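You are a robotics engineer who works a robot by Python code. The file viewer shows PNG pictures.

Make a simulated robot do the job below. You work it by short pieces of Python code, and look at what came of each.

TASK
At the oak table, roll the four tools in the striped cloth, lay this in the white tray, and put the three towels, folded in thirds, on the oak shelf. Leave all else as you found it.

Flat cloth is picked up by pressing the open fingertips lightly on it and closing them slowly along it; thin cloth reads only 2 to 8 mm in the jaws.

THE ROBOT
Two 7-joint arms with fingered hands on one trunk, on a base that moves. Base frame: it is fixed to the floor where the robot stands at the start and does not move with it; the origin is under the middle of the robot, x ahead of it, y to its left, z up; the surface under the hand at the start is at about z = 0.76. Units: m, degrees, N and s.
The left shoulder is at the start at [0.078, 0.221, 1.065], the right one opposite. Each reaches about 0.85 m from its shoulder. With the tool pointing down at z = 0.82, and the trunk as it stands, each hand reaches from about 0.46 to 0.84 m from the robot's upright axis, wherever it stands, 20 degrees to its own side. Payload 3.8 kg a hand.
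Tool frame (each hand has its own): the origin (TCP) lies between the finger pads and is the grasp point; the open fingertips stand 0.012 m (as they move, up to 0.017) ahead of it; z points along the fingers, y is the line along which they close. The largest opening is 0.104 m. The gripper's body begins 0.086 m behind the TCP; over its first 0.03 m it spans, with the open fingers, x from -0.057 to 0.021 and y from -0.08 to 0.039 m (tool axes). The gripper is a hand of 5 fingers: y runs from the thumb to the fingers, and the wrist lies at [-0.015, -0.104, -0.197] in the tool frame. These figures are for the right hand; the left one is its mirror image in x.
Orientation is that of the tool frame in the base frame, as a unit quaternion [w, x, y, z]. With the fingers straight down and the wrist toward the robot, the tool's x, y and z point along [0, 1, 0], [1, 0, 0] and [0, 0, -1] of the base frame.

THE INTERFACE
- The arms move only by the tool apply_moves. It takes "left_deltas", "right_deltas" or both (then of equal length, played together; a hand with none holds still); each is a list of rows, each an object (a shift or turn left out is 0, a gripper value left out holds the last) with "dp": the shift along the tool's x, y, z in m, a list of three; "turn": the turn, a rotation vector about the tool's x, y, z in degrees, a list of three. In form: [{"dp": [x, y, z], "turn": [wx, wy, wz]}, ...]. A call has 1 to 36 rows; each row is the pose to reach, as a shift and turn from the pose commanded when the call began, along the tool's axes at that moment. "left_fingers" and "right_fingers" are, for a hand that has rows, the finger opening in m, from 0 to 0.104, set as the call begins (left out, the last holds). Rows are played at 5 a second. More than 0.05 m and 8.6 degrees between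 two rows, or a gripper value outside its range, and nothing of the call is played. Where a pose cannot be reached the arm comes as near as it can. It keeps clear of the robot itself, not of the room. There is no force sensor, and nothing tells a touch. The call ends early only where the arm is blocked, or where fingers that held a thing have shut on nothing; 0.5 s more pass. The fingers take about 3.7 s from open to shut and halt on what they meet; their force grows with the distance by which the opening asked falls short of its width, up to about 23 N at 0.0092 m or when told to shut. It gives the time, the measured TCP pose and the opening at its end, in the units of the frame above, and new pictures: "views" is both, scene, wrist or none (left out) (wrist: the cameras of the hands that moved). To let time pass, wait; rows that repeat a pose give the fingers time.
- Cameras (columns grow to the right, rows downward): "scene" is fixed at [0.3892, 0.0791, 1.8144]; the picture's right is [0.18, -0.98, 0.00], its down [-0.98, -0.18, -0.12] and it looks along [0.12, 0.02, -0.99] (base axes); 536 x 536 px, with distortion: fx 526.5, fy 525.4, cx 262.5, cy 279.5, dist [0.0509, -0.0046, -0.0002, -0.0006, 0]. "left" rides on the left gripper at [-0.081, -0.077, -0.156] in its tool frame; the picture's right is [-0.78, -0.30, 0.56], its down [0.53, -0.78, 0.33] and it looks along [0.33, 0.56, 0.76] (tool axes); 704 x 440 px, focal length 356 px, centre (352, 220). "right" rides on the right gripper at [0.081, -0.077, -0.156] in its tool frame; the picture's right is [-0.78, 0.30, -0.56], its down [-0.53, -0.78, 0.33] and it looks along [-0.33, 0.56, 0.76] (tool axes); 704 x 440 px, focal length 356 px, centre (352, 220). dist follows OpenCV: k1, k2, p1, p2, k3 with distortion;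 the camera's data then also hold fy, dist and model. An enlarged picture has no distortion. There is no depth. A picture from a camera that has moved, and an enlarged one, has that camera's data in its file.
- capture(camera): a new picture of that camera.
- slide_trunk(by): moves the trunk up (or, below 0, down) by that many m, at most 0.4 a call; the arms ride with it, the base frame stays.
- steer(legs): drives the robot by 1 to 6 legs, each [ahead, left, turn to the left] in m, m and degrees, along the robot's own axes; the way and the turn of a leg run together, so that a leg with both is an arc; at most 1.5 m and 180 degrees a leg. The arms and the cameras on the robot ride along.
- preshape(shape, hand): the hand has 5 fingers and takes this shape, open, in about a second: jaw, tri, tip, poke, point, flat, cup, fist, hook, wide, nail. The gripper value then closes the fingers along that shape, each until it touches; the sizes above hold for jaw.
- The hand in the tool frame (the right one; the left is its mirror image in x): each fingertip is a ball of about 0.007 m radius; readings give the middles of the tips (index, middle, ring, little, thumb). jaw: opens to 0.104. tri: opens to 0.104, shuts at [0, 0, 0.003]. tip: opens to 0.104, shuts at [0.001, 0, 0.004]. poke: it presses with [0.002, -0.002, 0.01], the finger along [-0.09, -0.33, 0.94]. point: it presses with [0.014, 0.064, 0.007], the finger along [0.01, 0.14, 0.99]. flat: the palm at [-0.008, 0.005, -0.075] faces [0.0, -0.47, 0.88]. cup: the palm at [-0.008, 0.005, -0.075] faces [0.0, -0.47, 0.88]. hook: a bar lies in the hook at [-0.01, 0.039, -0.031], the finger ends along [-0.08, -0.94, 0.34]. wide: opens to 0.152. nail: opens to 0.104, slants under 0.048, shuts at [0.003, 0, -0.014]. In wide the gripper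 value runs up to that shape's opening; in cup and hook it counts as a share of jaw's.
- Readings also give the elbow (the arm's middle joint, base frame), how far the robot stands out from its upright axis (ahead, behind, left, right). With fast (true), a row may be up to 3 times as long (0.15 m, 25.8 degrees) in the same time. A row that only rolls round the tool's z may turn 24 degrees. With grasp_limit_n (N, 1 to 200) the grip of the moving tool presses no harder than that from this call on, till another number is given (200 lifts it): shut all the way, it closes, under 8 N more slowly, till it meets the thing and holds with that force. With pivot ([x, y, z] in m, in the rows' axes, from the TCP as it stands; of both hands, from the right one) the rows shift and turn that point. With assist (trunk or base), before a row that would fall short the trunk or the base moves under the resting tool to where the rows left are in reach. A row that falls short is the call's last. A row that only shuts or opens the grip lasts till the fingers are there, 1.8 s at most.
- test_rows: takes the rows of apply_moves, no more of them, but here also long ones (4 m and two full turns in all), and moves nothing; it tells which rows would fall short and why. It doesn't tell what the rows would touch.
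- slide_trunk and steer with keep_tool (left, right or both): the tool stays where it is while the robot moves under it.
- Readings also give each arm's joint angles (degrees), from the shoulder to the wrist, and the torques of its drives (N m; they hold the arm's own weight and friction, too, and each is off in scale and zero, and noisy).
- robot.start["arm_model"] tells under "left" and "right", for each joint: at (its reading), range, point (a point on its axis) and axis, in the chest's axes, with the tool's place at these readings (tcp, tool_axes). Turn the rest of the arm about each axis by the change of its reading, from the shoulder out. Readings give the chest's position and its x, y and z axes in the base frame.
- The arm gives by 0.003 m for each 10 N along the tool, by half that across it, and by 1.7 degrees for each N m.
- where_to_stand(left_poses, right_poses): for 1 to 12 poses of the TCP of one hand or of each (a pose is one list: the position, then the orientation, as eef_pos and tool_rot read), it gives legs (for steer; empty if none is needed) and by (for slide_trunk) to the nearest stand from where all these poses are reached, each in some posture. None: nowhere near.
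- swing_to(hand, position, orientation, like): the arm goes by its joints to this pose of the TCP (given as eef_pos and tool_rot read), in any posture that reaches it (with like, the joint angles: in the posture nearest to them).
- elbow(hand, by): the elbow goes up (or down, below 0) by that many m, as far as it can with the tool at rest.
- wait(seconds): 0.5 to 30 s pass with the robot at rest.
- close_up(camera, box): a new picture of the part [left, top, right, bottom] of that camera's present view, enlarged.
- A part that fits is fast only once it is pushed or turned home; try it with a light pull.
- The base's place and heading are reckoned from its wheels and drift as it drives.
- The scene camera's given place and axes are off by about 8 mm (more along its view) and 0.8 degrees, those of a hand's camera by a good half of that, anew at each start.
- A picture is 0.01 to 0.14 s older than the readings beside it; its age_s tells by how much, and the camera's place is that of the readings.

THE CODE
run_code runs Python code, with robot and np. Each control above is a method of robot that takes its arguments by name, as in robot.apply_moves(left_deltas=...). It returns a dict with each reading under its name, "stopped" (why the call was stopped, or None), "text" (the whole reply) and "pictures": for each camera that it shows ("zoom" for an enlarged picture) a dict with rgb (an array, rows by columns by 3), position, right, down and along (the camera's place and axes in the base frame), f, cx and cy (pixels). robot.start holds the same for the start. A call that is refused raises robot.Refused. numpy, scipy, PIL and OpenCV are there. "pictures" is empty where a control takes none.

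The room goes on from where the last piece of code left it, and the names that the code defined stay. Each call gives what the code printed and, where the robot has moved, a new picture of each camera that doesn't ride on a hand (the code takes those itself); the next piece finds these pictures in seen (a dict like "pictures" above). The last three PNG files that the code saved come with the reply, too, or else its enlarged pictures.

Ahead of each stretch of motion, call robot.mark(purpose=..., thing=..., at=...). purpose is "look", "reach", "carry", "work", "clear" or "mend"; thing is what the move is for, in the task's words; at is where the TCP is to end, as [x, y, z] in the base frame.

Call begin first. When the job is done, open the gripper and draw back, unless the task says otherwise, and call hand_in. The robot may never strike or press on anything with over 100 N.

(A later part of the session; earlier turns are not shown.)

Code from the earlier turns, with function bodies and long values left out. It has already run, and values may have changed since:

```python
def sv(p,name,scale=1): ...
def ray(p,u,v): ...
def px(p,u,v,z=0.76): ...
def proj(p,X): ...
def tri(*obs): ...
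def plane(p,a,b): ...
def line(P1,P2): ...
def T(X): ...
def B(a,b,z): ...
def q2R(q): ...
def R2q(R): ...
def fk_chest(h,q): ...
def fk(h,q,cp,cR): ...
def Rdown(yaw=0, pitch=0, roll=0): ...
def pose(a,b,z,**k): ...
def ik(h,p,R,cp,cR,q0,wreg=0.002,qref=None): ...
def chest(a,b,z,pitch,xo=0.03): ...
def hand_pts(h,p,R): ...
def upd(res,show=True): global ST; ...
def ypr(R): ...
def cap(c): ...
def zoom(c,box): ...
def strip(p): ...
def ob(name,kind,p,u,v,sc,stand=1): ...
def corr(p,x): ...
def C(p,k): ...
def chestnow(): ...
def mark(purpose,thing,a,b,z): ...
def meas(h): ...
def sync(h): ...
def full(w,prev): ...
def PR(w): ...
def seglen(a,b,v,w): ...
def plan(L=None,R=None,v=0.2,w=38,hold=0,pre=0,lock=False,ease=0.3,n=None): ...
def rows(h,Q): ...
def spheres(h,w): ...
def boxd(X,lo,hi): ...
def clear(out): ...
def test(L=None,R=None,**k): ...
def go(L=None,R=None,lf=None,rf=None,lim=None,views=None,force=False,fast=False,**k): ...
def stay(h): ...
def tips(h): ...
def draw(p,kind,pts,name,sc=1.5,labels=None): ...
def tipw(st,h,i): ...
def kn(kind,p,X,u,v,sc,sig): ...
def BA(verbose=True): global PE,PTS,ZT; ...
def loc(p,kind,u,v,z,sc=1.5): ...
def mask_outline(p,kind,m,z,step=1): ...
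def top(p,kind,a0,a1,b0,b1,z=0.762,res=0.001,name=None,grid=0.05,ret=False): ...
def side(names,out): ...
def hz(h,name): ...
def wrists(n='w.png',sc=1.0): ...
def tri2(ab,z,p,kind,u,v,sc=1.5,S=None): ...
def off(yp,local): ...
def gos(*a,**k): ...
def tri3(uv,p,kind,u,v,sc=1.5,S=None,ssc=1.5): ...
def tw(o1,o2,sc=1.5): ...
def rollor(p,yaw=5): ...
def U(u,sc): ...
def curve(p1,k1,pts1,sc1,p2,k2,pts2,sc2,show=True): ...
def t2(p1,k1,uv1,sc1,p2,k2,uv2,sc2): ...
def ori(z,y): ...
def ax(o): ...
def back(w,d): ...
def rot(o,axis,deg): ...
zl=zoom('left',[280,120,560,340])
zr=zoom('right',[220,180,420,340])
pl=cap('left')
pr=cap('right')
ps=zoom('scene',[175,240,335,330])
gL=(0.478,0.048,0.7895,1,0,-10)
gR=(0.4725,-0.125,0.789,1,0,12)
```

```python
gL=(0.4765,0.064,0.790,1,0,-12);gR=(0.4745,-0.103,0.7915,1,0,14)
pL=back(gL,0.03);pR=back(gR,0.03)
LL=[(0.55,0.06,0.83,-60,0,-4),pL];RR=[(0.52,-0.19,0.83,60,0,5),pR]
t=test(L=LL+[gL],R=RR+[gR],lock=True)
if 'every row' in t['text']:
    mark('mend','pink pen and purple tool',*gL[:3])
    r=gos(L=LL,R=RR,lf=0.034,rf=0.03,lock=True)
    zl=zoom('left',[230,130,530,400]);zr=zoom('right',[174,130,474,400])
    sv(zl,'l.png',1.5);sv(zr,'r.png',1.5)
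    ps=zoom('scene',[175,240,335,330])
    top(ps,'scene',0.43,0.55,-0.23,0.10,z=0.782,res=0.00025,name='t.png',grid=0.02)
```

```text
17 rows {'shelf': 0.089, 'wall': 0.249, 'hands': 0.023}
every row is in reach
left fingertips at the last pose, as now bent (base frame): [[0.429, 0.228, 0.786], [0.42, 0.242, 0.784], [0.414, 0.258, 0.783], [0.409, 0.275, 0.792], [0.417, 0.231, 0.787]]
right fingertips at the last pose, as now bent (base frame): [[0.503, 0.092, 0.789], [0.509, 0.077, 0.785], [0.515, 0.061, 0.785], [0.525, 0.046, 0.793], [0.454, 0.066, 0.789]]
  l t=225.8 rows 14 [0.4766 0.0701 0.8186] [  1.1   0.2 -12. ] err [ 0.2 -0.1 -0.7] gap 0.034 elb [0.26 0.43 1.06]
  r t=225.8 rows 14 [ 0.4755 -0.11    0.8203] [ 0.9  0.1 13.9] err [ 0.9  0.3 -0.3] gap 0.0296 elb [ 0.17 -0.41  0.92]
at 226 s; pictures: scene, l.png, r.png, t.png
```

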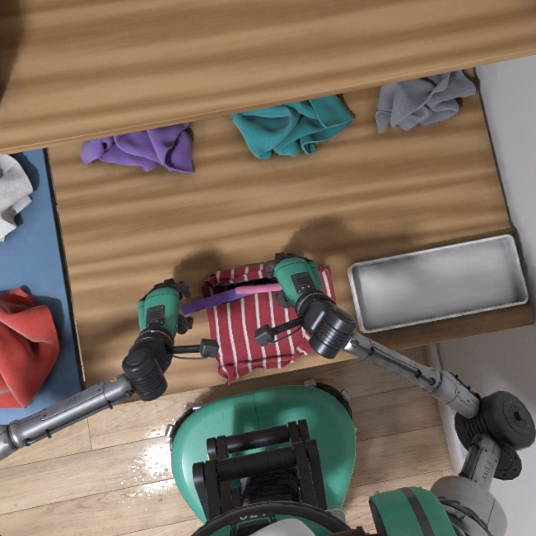

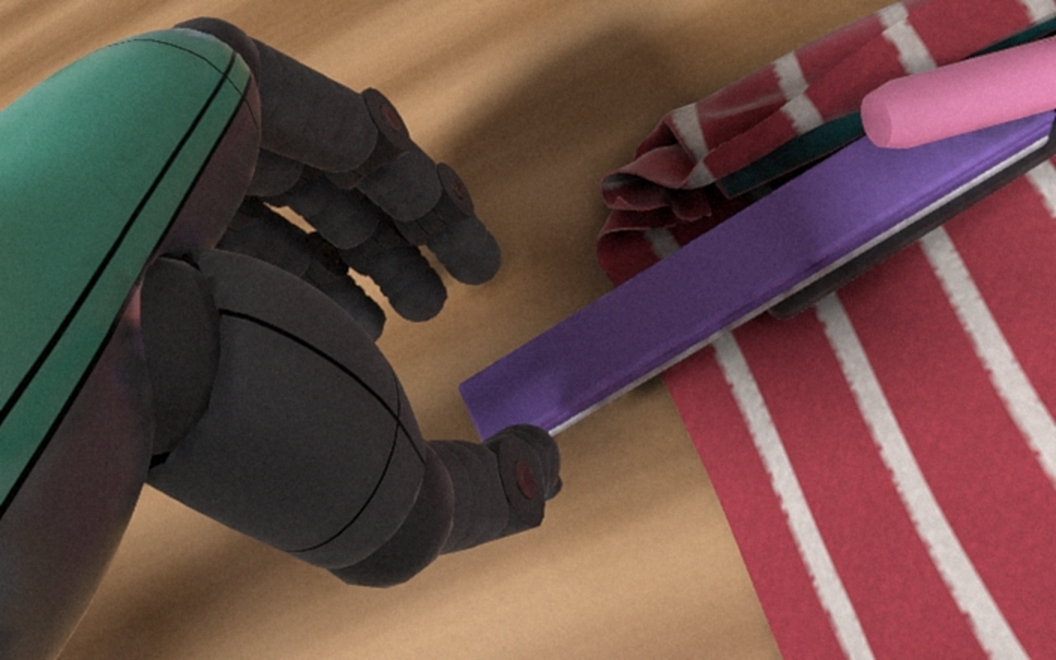

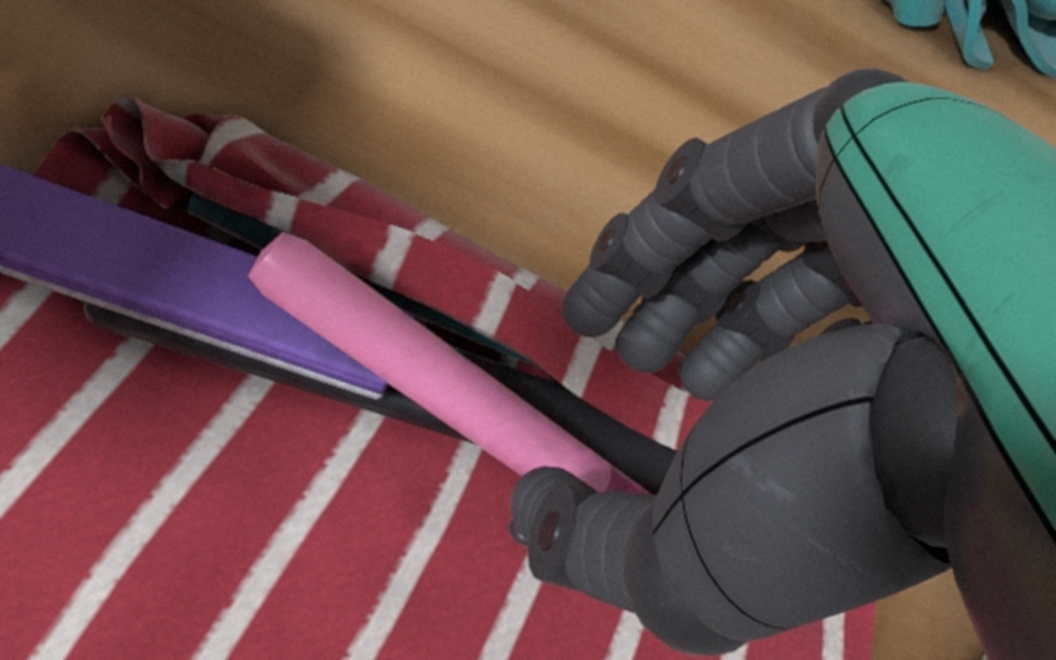

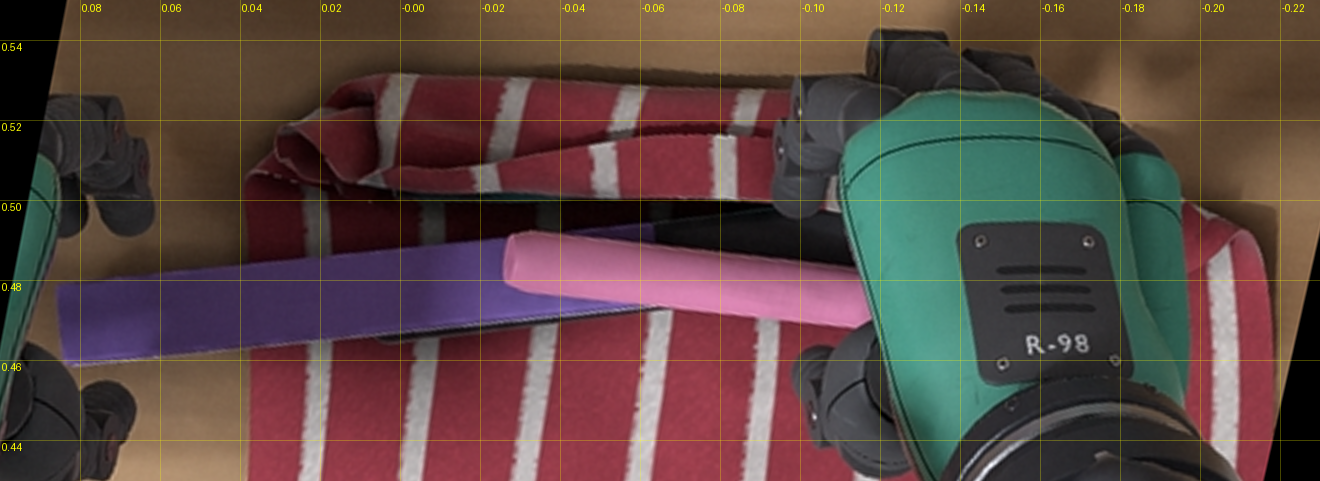

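```python
r=gos(L=[gL],R=[gR],lock=True,v=0.08)
r=gos(L=stay('left'),R=stay('right'),lf=0.0,rf=0.0,lim=9,n=1)
RR=[(0.468,-0.103,0.803,1,0,11),(0.447,-0.101,0.792,1,0,3),(0.442,-0.10,0.7755,1,0,0.5)]
t=test(L=stay('left'),R=RR,v=0.08)
zl=zoom('left',[230,130,530,400]);zr=zoom('right',[174,130,474,400])
sv(zl,'l.png',1.5);sv(zr,'r.png',1.5)
```

```text
l t=227.0 rows 4 [0.4774 0.0643 0.7891] [  0.9   0.1 -11.9] err [ 0.9  0.3 -0.9] gap 0.034 elb [0.27 0.42 1.05]
  r t=227.0 rows 4 [ 0.4757 -0.1031  0.7909] [ 1.  -0.  13.8] err [ 1.2 -0.1 -0.6] gap 0.0296 elb [ 0.16 -0.41  0.91]
  l t=228.8 rows 1 [0.477  0.0645 0.7893] [  0.9   0.1 -11.9] err [ 0.5  0.5 -0.7] gap 0.0128 elb [0.27 0.42 1.05]
  r t=228.8 rows 1 [ 0.4755 -0.1036  0.7918] [ 1.   0.1 13.8] err [ 1.  -0.6  0.3] gap 0.0088 elb [ 0.16 -0.41  0.91]
5 rows {'shelf': 0.258, 'wall': 0.374, 'hands': 0.0}
every row is in reach
left fingertips at the last pose, as now bent (base frame): [[0.437, 0.231, 0.787], [0.43, 0.246, 0.783], [0.419, 0.26, 0.783], [0.414, 0.277, 0.792], [0.408, 0.226, 0.787]]
right fingertips at the last pose, as now bent (base frame): [[0.459, 0.078, 0.772], [0.464, 0.061, 0.771], [0.466, 0.044, 0.775], [0.473, 0.03, 0.787], [0.438, 0.062, 0.773]]
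at 229 s; pictures: scene, l.png, r.png
```

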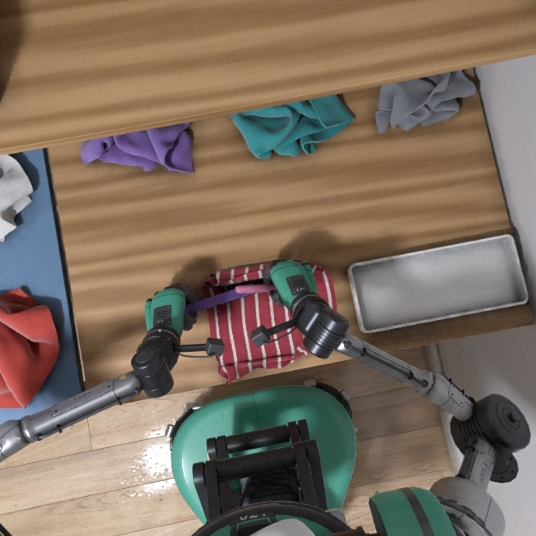

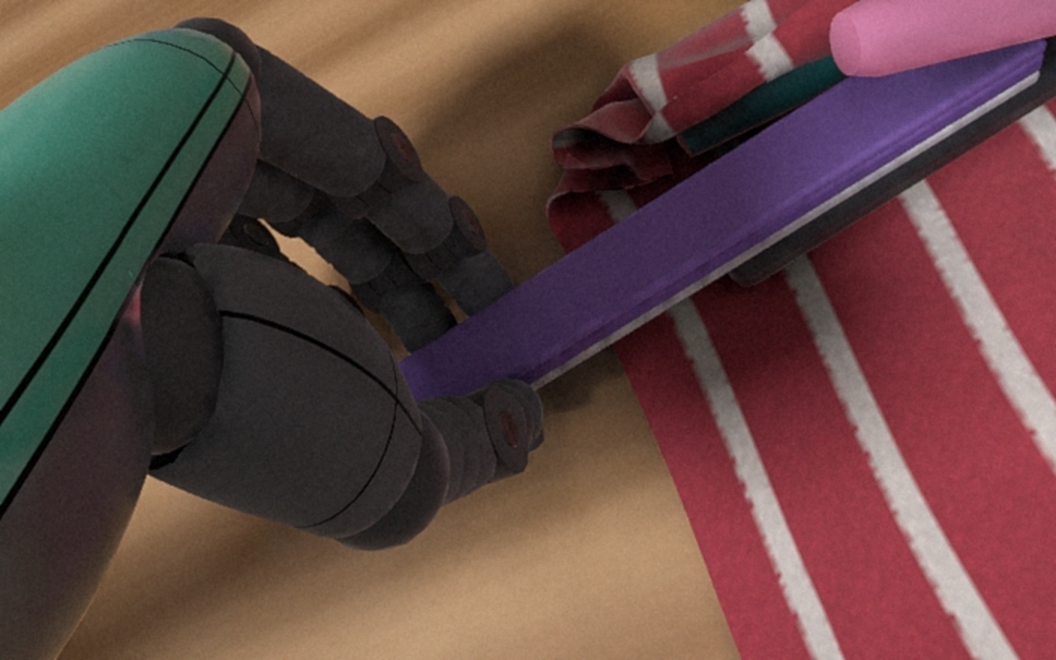

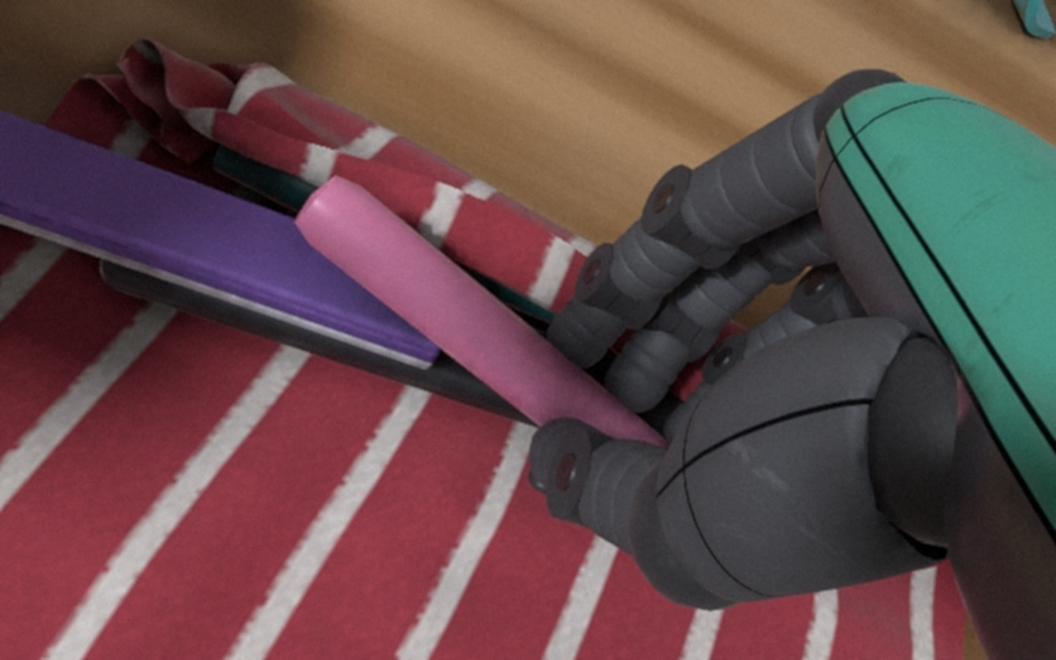

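```python
LL=[(0.4765,0.066,0.792,1,0,-12),(0.48,0.074,0.799,1,0,-12),(0.483,0.078,0.802,1,0,-12)]
t=test(L=LL,R=RR,v=0.08,lock=True)
r=gos(L=LL,R=RR,v=0.07,lock=True)
zl=zoom('left',[230,100,600,400]);zr=zoom('right',[120,130,474,400])
sv(zl,'l.png',1.5);sv(zr,'r.png',1.5)
ps=zoom('scene',[175,240,335,330])
top(ps,'scene',0.42,0.55,-0.23,0.10,z=0.782,res=0.00025,name='t.png',grid=0.02)
```

```text
5 rows {'shelf': 0.248, 'wall': 0.367, 'hands': 0.011}
every row is in reach
left fingertips at the last pose, as now bent (base frame): [[0.438, 0.247, 0.799], [0.431, 0.262, 0.795], [0.42, 0.276, 0.795], [0.415, 0.293, 0.804], [0.409, 0.241, 0.799]]
right fingertips at the last pose, as now bent (base frame): [[0.459, 0.078, 0.772], [0.464, 0.061, 0.771], [0.466, 0.044, 0.775], [0.473, 0.03, 0.787], [0.438, 0.062, 0.773]]
  l t=230.5 rows 6 [0.4839 0.0781 0.8018] [  0.9   0.1 -11.9] err [ 0.9  0.1 -0.2] gap 0.0124 elb [0.26 0.43 1.06]
  r t=230.5 rows 6 [ 0.443  -0.1003  0.7764] [1.1 0.1 0.3] err [ 1.  -0.3  0.9] gap 0.01 elb [ 0.17 -0.39  0.9 ]
at 230 s; pictures: scene, l.png, r.png, t.png
```

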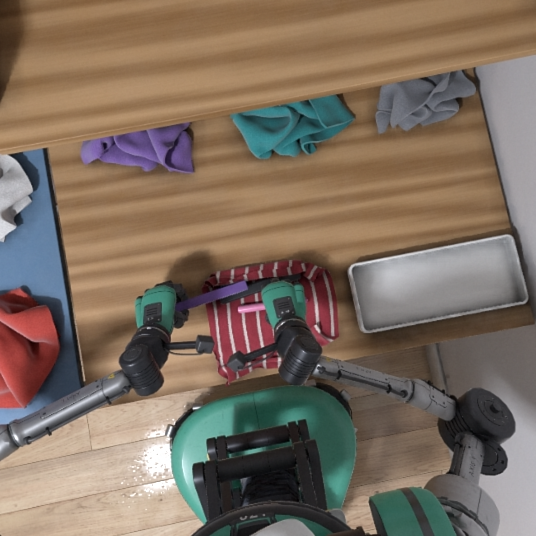

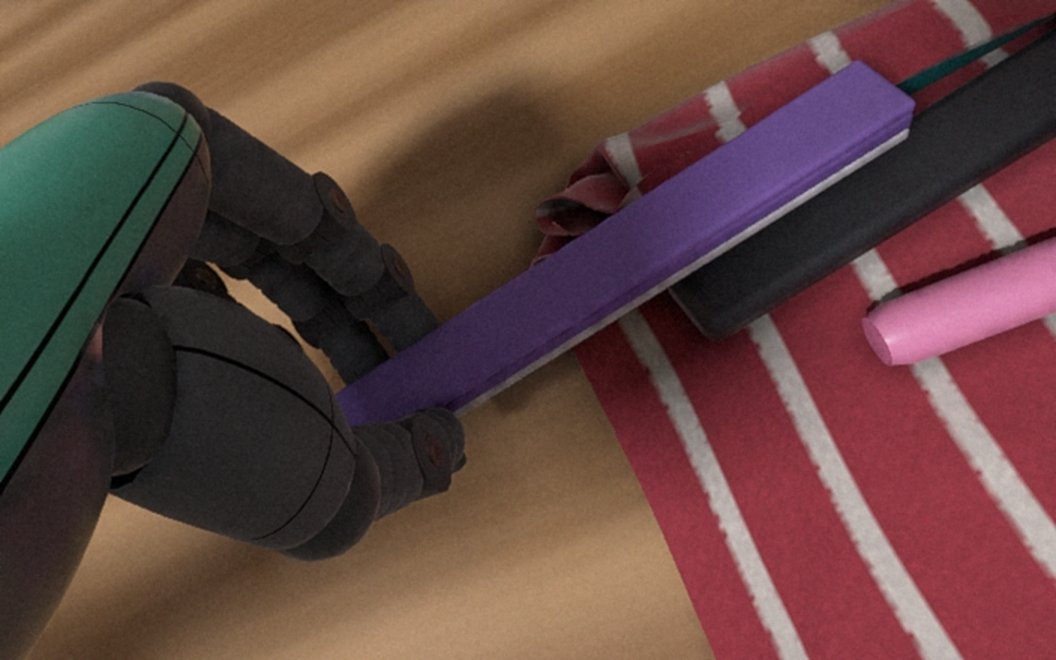

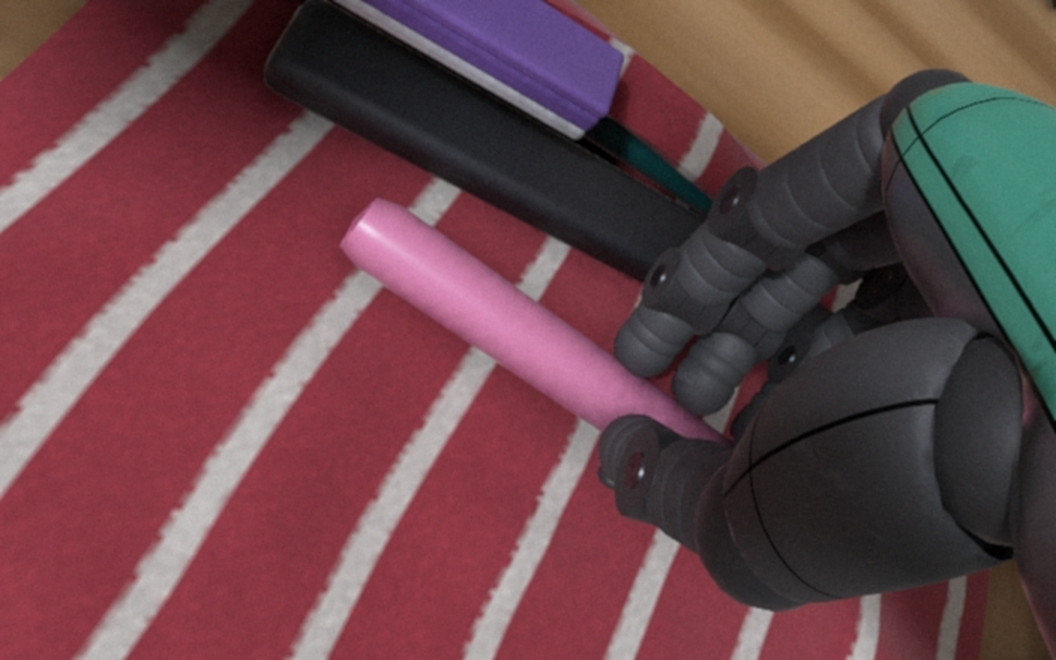

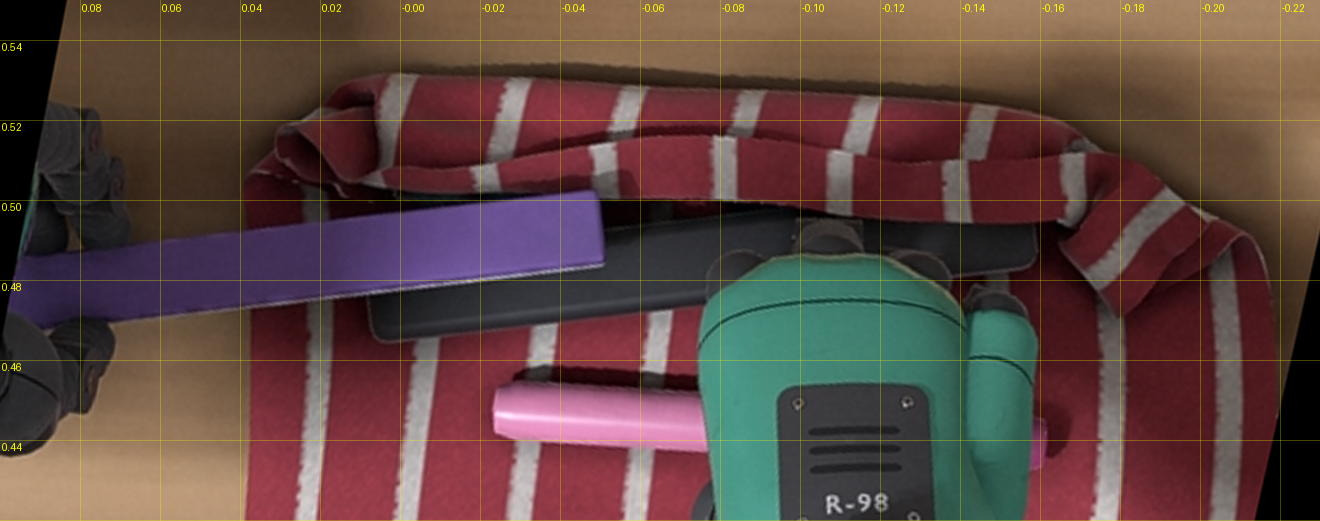

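```python
r=gos(R=stay('right'),rf=0.026,n=1)
LL=[(0.483,0.078,0.802,1,0,-12),(0.480,0.04,0.80,0,0,-12),(0.4785,-0.018,0.796,-1.5,0,-12),(0.4785,-0.0225,0.790,-1.5,0,-12)]
RR=[(0.442,-0.102,0.797,2,0,2),(0.44,-0.16,0.812,25,1,3),(0.44,-0.195,0.81,65,2,-8),(0.445,-0.197,0.80,88,2.5,-20)]
t=test(L=LL,R=RR,lock=True)
if 'every row' in t['text']:
    r=gos(L=LL,R=RR,lock=True,v=0.15)
zl=zoom('left',[230,100,600,400]);zr=zoom('right',[200,130,554,400])
sv(zl,'l.png',1.5);sv(zr,'r.png',1.5)
ps=zoom('scene',[175,240,335,330])
top(ps,'scene',0.42,0.55,-0.23,0.10,z=0.782,res=0.00025,name='t.png',grid=0.02)
```

```text
r t=231.9 rows 1 [ 0.4428 -0.1001  0.7749] [ 1.  -0.1  0.3] err [ 0.8 -0.1 -0.6] gap 0.0256 elb [ 0.17 -0.39  0.9 ]
16 rows {'shelf': 0.248, 'wall': 0.252, 'hands': 0.019}
every row is in reach
left fingertips at the last pose, as now bent (base frame): [[0.47, 0.151, 0.787], [0.463, 0.166, 0.784], [0.453, 0.18, 0.783], [0.449, 0.198, 0.793], [0.441, 0.146, 0.787]]
right fingertips at the last pose, as now bent (base frame): [[0.476, -0.005, 0.795], [0.491, 0.0, 0.801], [0.504, 0.005, 0.81], [0.514, 0.01, 0.827], [0.495, -0.042, 0.796]]
  l t=235.5 rows 16 [ 0.4792 -0.0224  0.7906] [ -1.4  -0.1 -12.2] err [0.7 0.1 0.6] gap 0.012 elb [0.31 0.35 1.04]
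  r t=235.5 rows 16 [ 0.4461 -0.1968  0.8   ] [ 88.2   2.3 -20.1] err [1.1 0.2 0. ] gap 0.026 elb [ 0.12 -0.49  1.02]
at 236 s; pictures: scene, l.png, r.png, t.png
```

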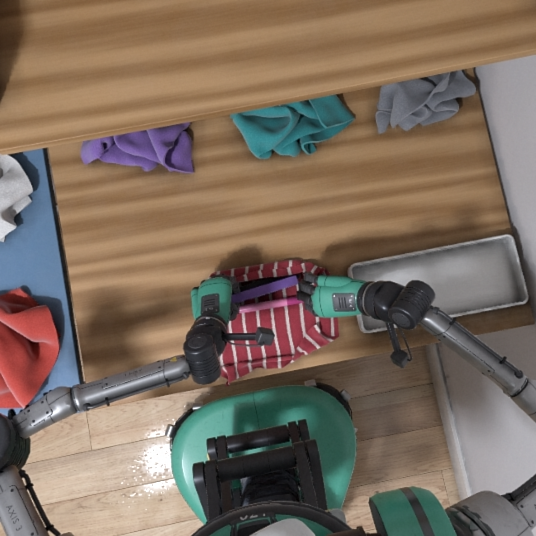

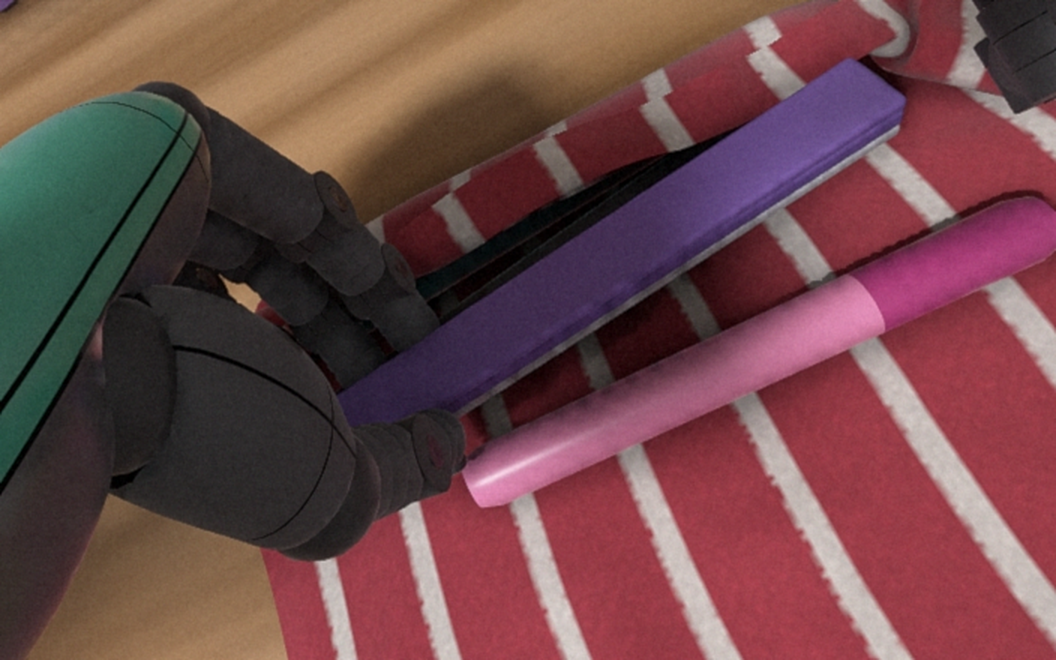

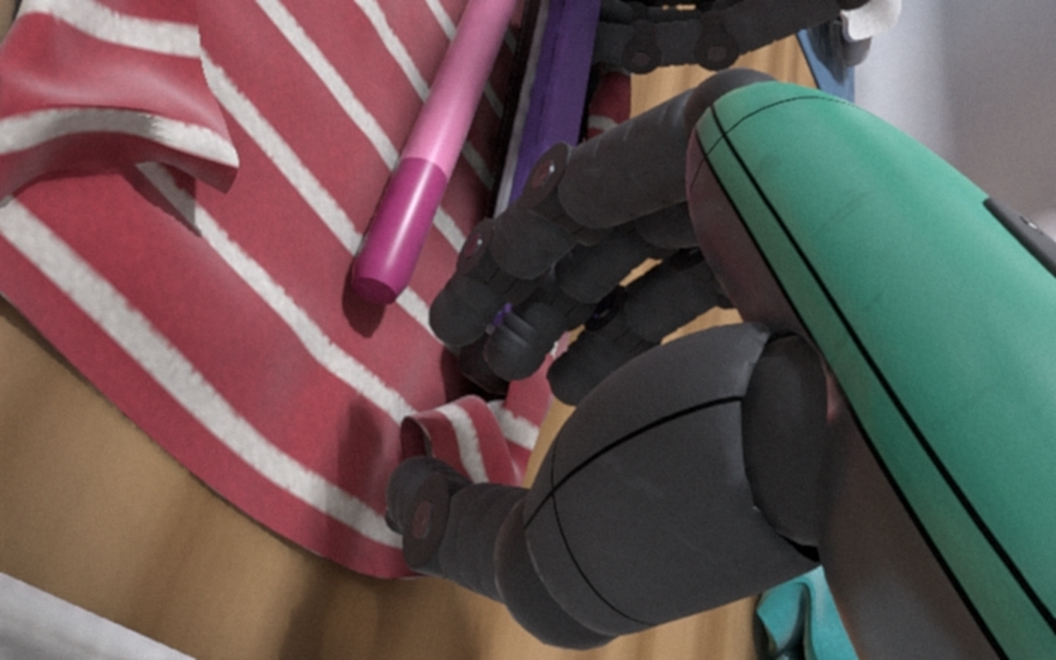

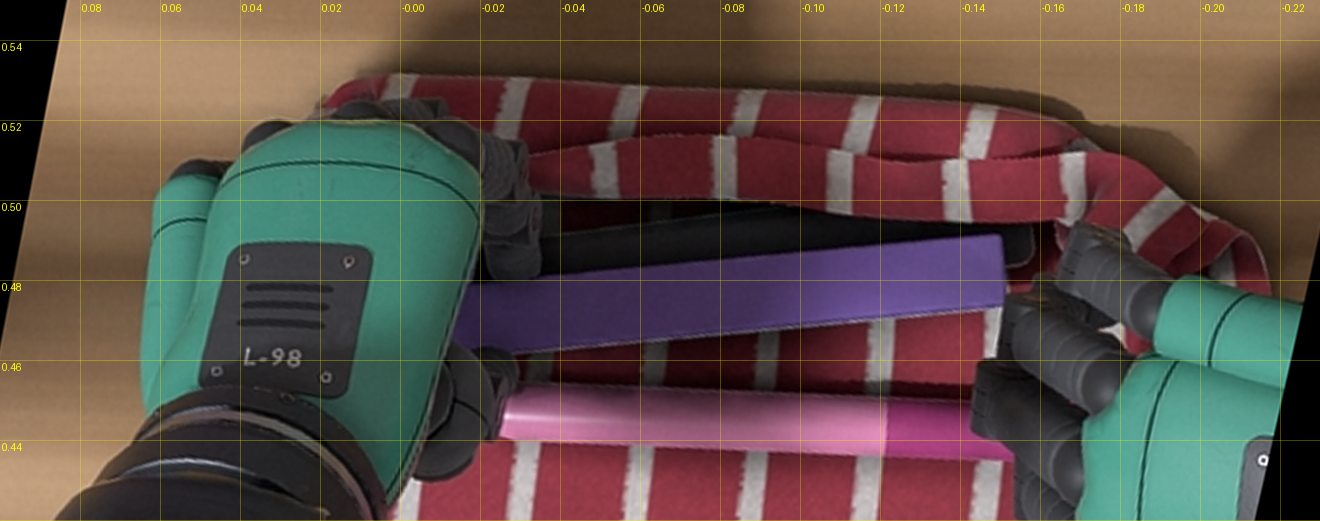

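```python
r=gos(L=[(0.483,-0.0225,0.7935,-2.5,0,-12),(0.487,-0.0225,0.7905,-3.5,0,-12)],v=0.03)
zl=zoom('left',[230,100,600,400])
sv(zl,'l.png',1.5)
ps=zoom('scene',[175,240,335,330])
top(ps,'scene',0.42,0.55,-0.23,0.10,z=0.782,res=0.00025,name='t.png',grid=0.02)
```

```text
l t=236.7 rows 4 [ 0.4875 -0.0226  0.791 ] [ -3.5  -0.2 -12. ] err [ 0.5 -0.1  0.5] gap 0.0116 elb [0.31 0.36 1.04]
at 237 s; pictures: scene, l.png, t.png
```

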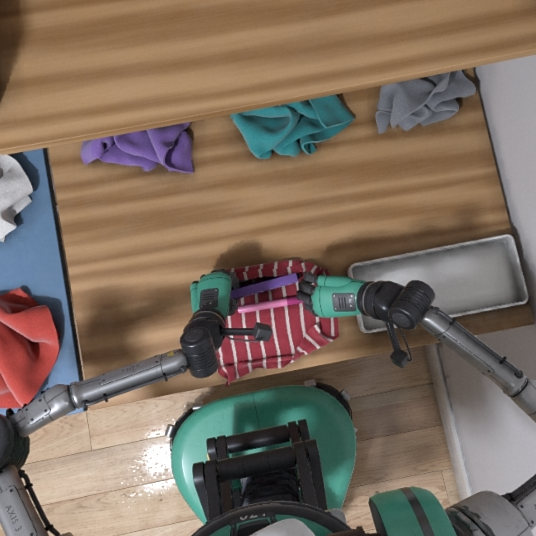

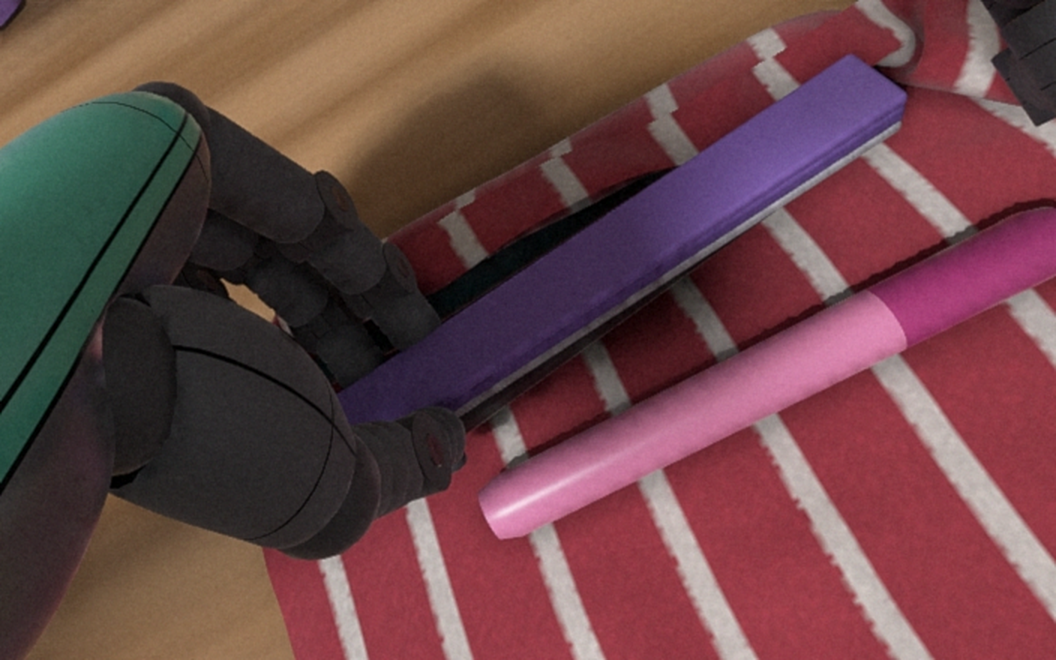

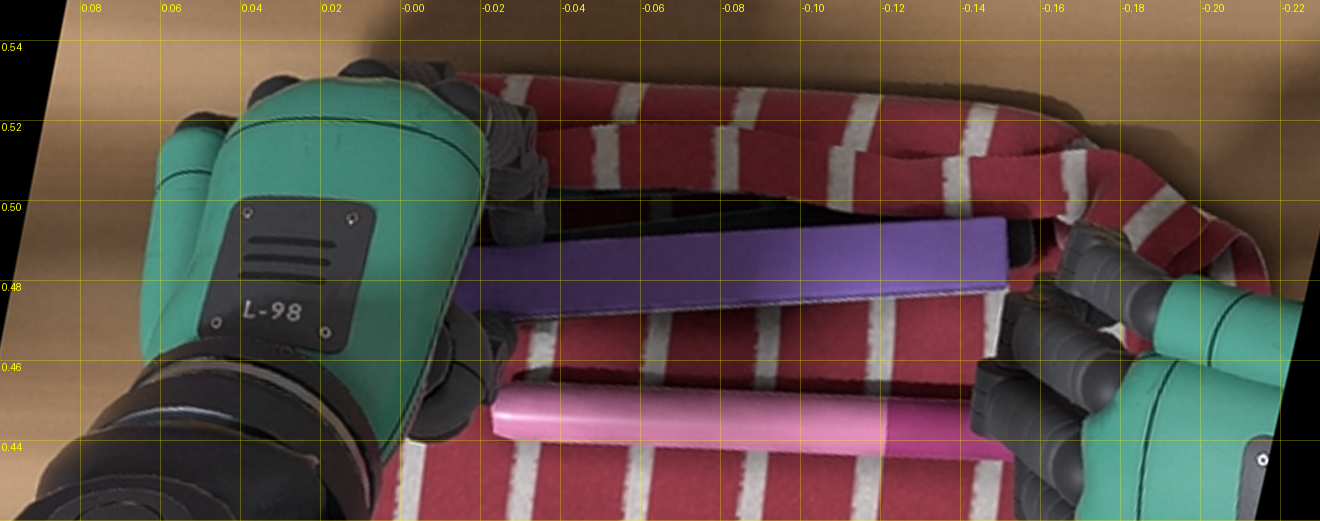

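```python
r=gos(L=stay('left'),lf=0.027,n=1)
mark('mend','far flap of the striped cloth',0.47,0.03,0.78)
r=gos(L=[(0.486,-0.017,0.812,-4,0,-12)],v=0.1,ease=0)
LL=[(0.475,0.015,0.82,-40,1,0),(0.47,0.031,0.80,-85,1,18),(0.472,0.031,0.7795,-90,1,22)]
RR=[(0.446,-0.198,0.797,88,2,-20),(0.447,-0.199,0.788,88,1,-21),(0.449,-0.199,0.776,88,1,-22)]
t=test(L=LL,R=RR,lock=True)
if 'every row' in t['text']:
    r=gos(L=LL,R=RR,lock=True,v=0.12,lf=0.013,rf=0.013)
print(tips('left').round(4));print(tips('right').round(4))
zl=zoom('left',[230,130,530,400]);zr=zoom('right',[174,130,474,400])
sv(zl,'l.png',1.5);sv(zr,'r.png',1.5)
ps=zoom('scene',[175,240,335,330])
top(ps,'scene',0.42,0.55,-0.23,0.10,z=0.775,res=0.00025,name='t.png',grid=0.02)
```

```text
l t=237.8 rows 1 [ 0.4878 -0.0225  0.79  ] [ -3.4  -0.3 -12.1] err [ 0.8 -0.  -0.5] gap 0.0284 elb [0.31 0.36 1.04]
  l t=238.7 rows 2 [ 0.4861 -0.0165  0.8116] [ -3.8  -0.4 -12.1] err [ 0.1  0.5 -0.4] gap 0.0284 elb [0.31 0.36 1.05]
14 rows {'shelf': 0.229, 'wall': 0.252, 'hands': 0.072}
every row is in reach
left fingertips at the last pose, as now bent (base frame): [[0.433, 0.179, 0.774], [0.448, 0.184, 0.78], [0.461, 0.189, 0.79], [0.469, 0.191, 0.807], [0.422, 0.221, 0.776]]
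right fingertips at the last pose, as now bent (base frame): [[0.48, -0.005, 0.77], [0.495, 0.0, 0.777], [0.508, 0.004, 0.786], [0.517, 0.009, 0.804], [0.499, -0.042, 0.773]]
  l t=241.9 rows 14 [0.4721 0.031  0.7787] [-90.1   1.1  21.8] err [ 0.1 -0.  -0.8] gap 0.0132 elb [0.28 0.41 1.1 ]
  r t=241.9 rows 14 [ 0.4494 -0.1988  0.7758] [ 88.    0.9 -21.7] err [ 0.4  0.2 -0.2] gap 0.0128 elb [ 0.12 -0.49  1.01]
[[0.4674 0.0169 0.7732]
 [0.4834 0.0175 0.7796]
 [0.4977 0.017  0.7891]
 [0.5067 0.0149 0.8058]
 [0.4726 0.0448 0.7757]]
[[ 0.446  -0.1846  0.7697]
 [ 0.4624 -0.1846  0.7758]
 [ 0.4754 -0.1855  0.7862]
 [ 0.4856 -0.184   0.8029]
 [ 0.4496 -0.2131  0.7725]]
at 242 s; pictures: scene, l.png, r.png, t.png
```

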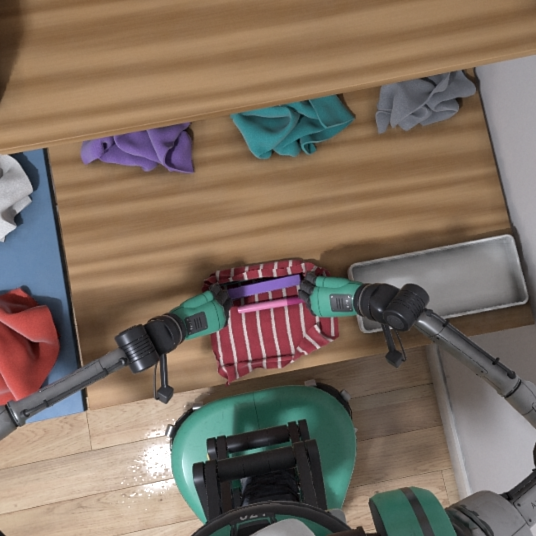

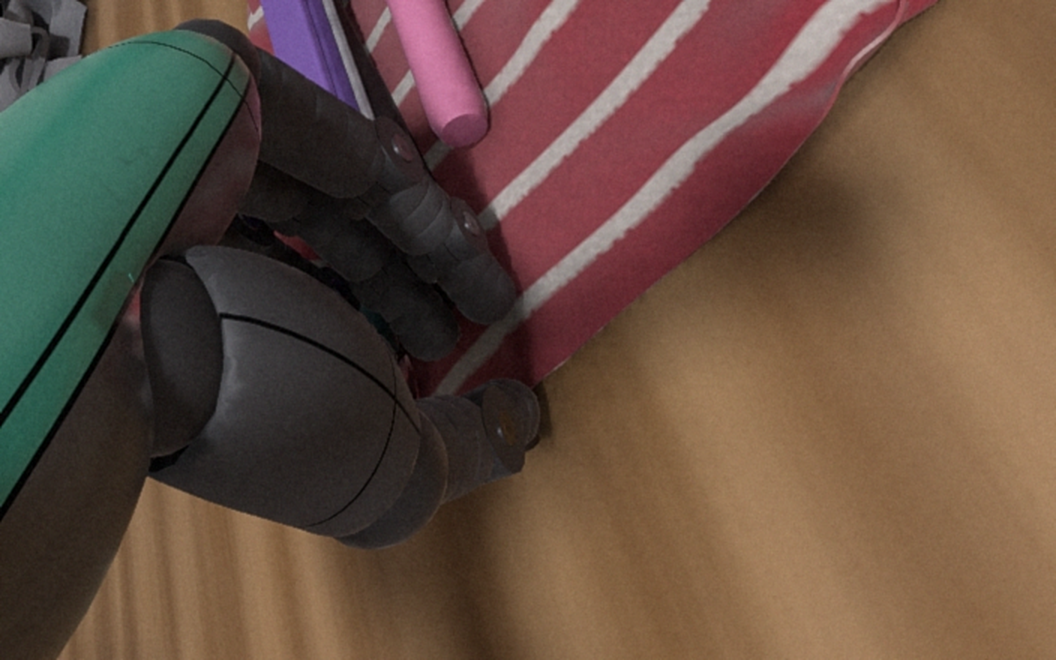

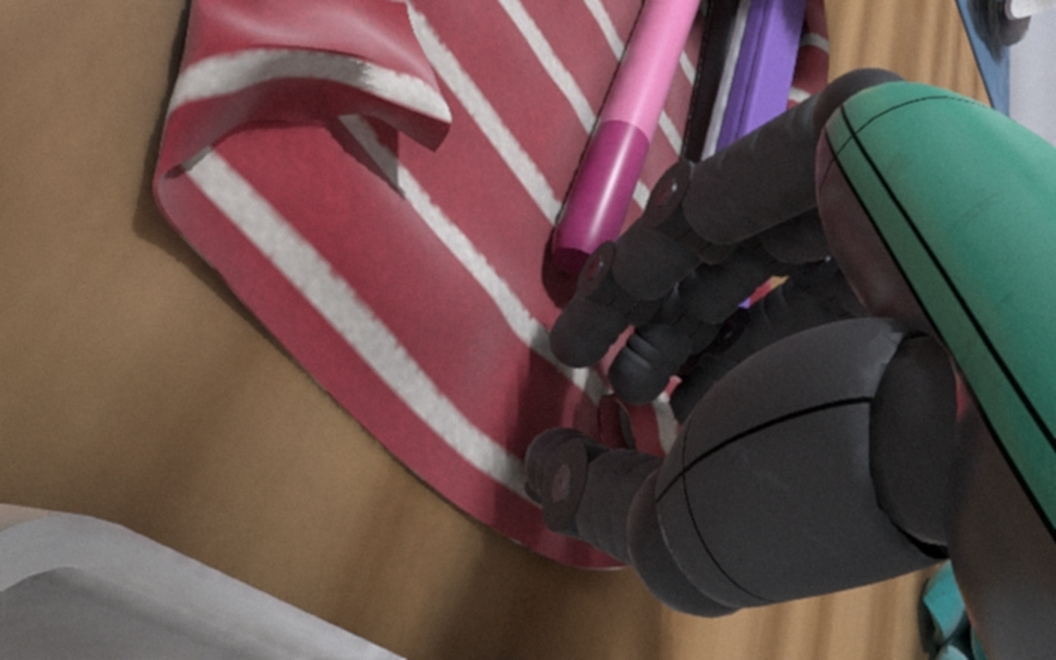

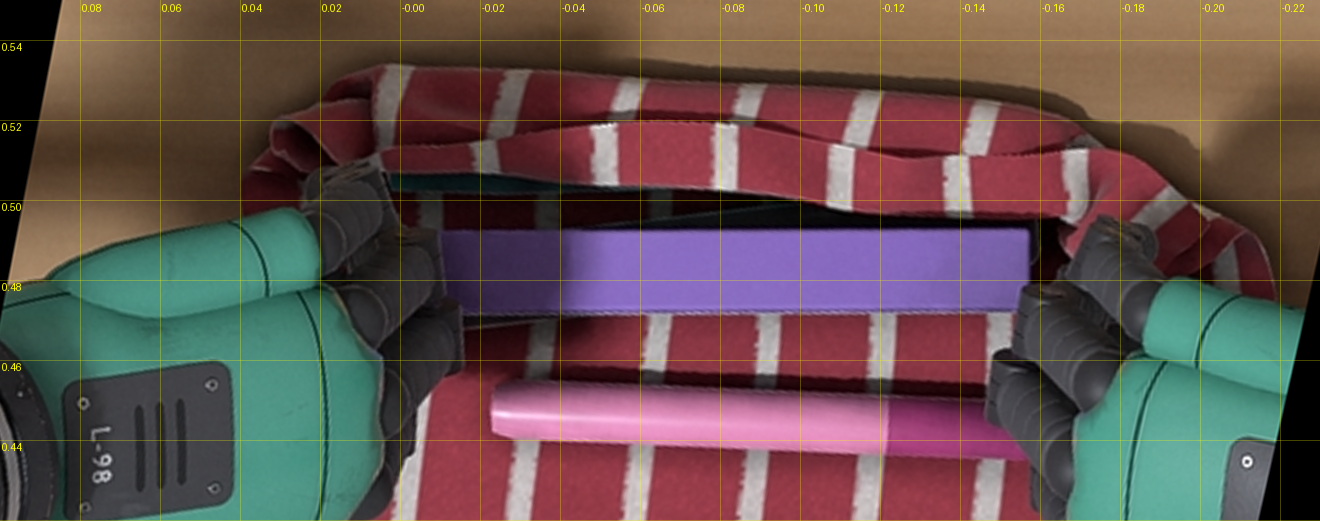

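```python
r=gos(L=[(0.49,0.034,0.7795,-90,1,22),(0.565,0.034,0.779,-90,1,22)],R=[(0.47,-0.203,0.776,88,1,-22),(0.55,-0.201,0.7755,88,1,-22)],lock=True,v=0.06)
zl=zoom('left',[230,60,600,400]);zr=zoom('right',[104,60,474,400])
sv(zl,'l.png',1.5);sv(zr,'r.png',1.5)
ps=zoom('scene',[165,205,355,395])
top(ps,'scene',0.30,0.62,-0.25,0.10,z=0.77,res=0.00033,name='t.png',grid=0.02)
```

```text
l t=244.4 rows 10 [0.5653 0.0342 0.779 ] [-89.9   1.1  21.9] err [0.3 0.2 0. ] gap 0.0124 elb [0.31 0.38 1.08]
  r t=244.4 rows 10 [ 0.5506 -0.201   0.776 ] [ 87.9   1.1 -22. ] err [ 0.6 -0.   0.5] gap 0.0128 elb [ 0.19 -0.44  0.96]
at 245 s; pictures: scene, l.png, r.png, t.png
```

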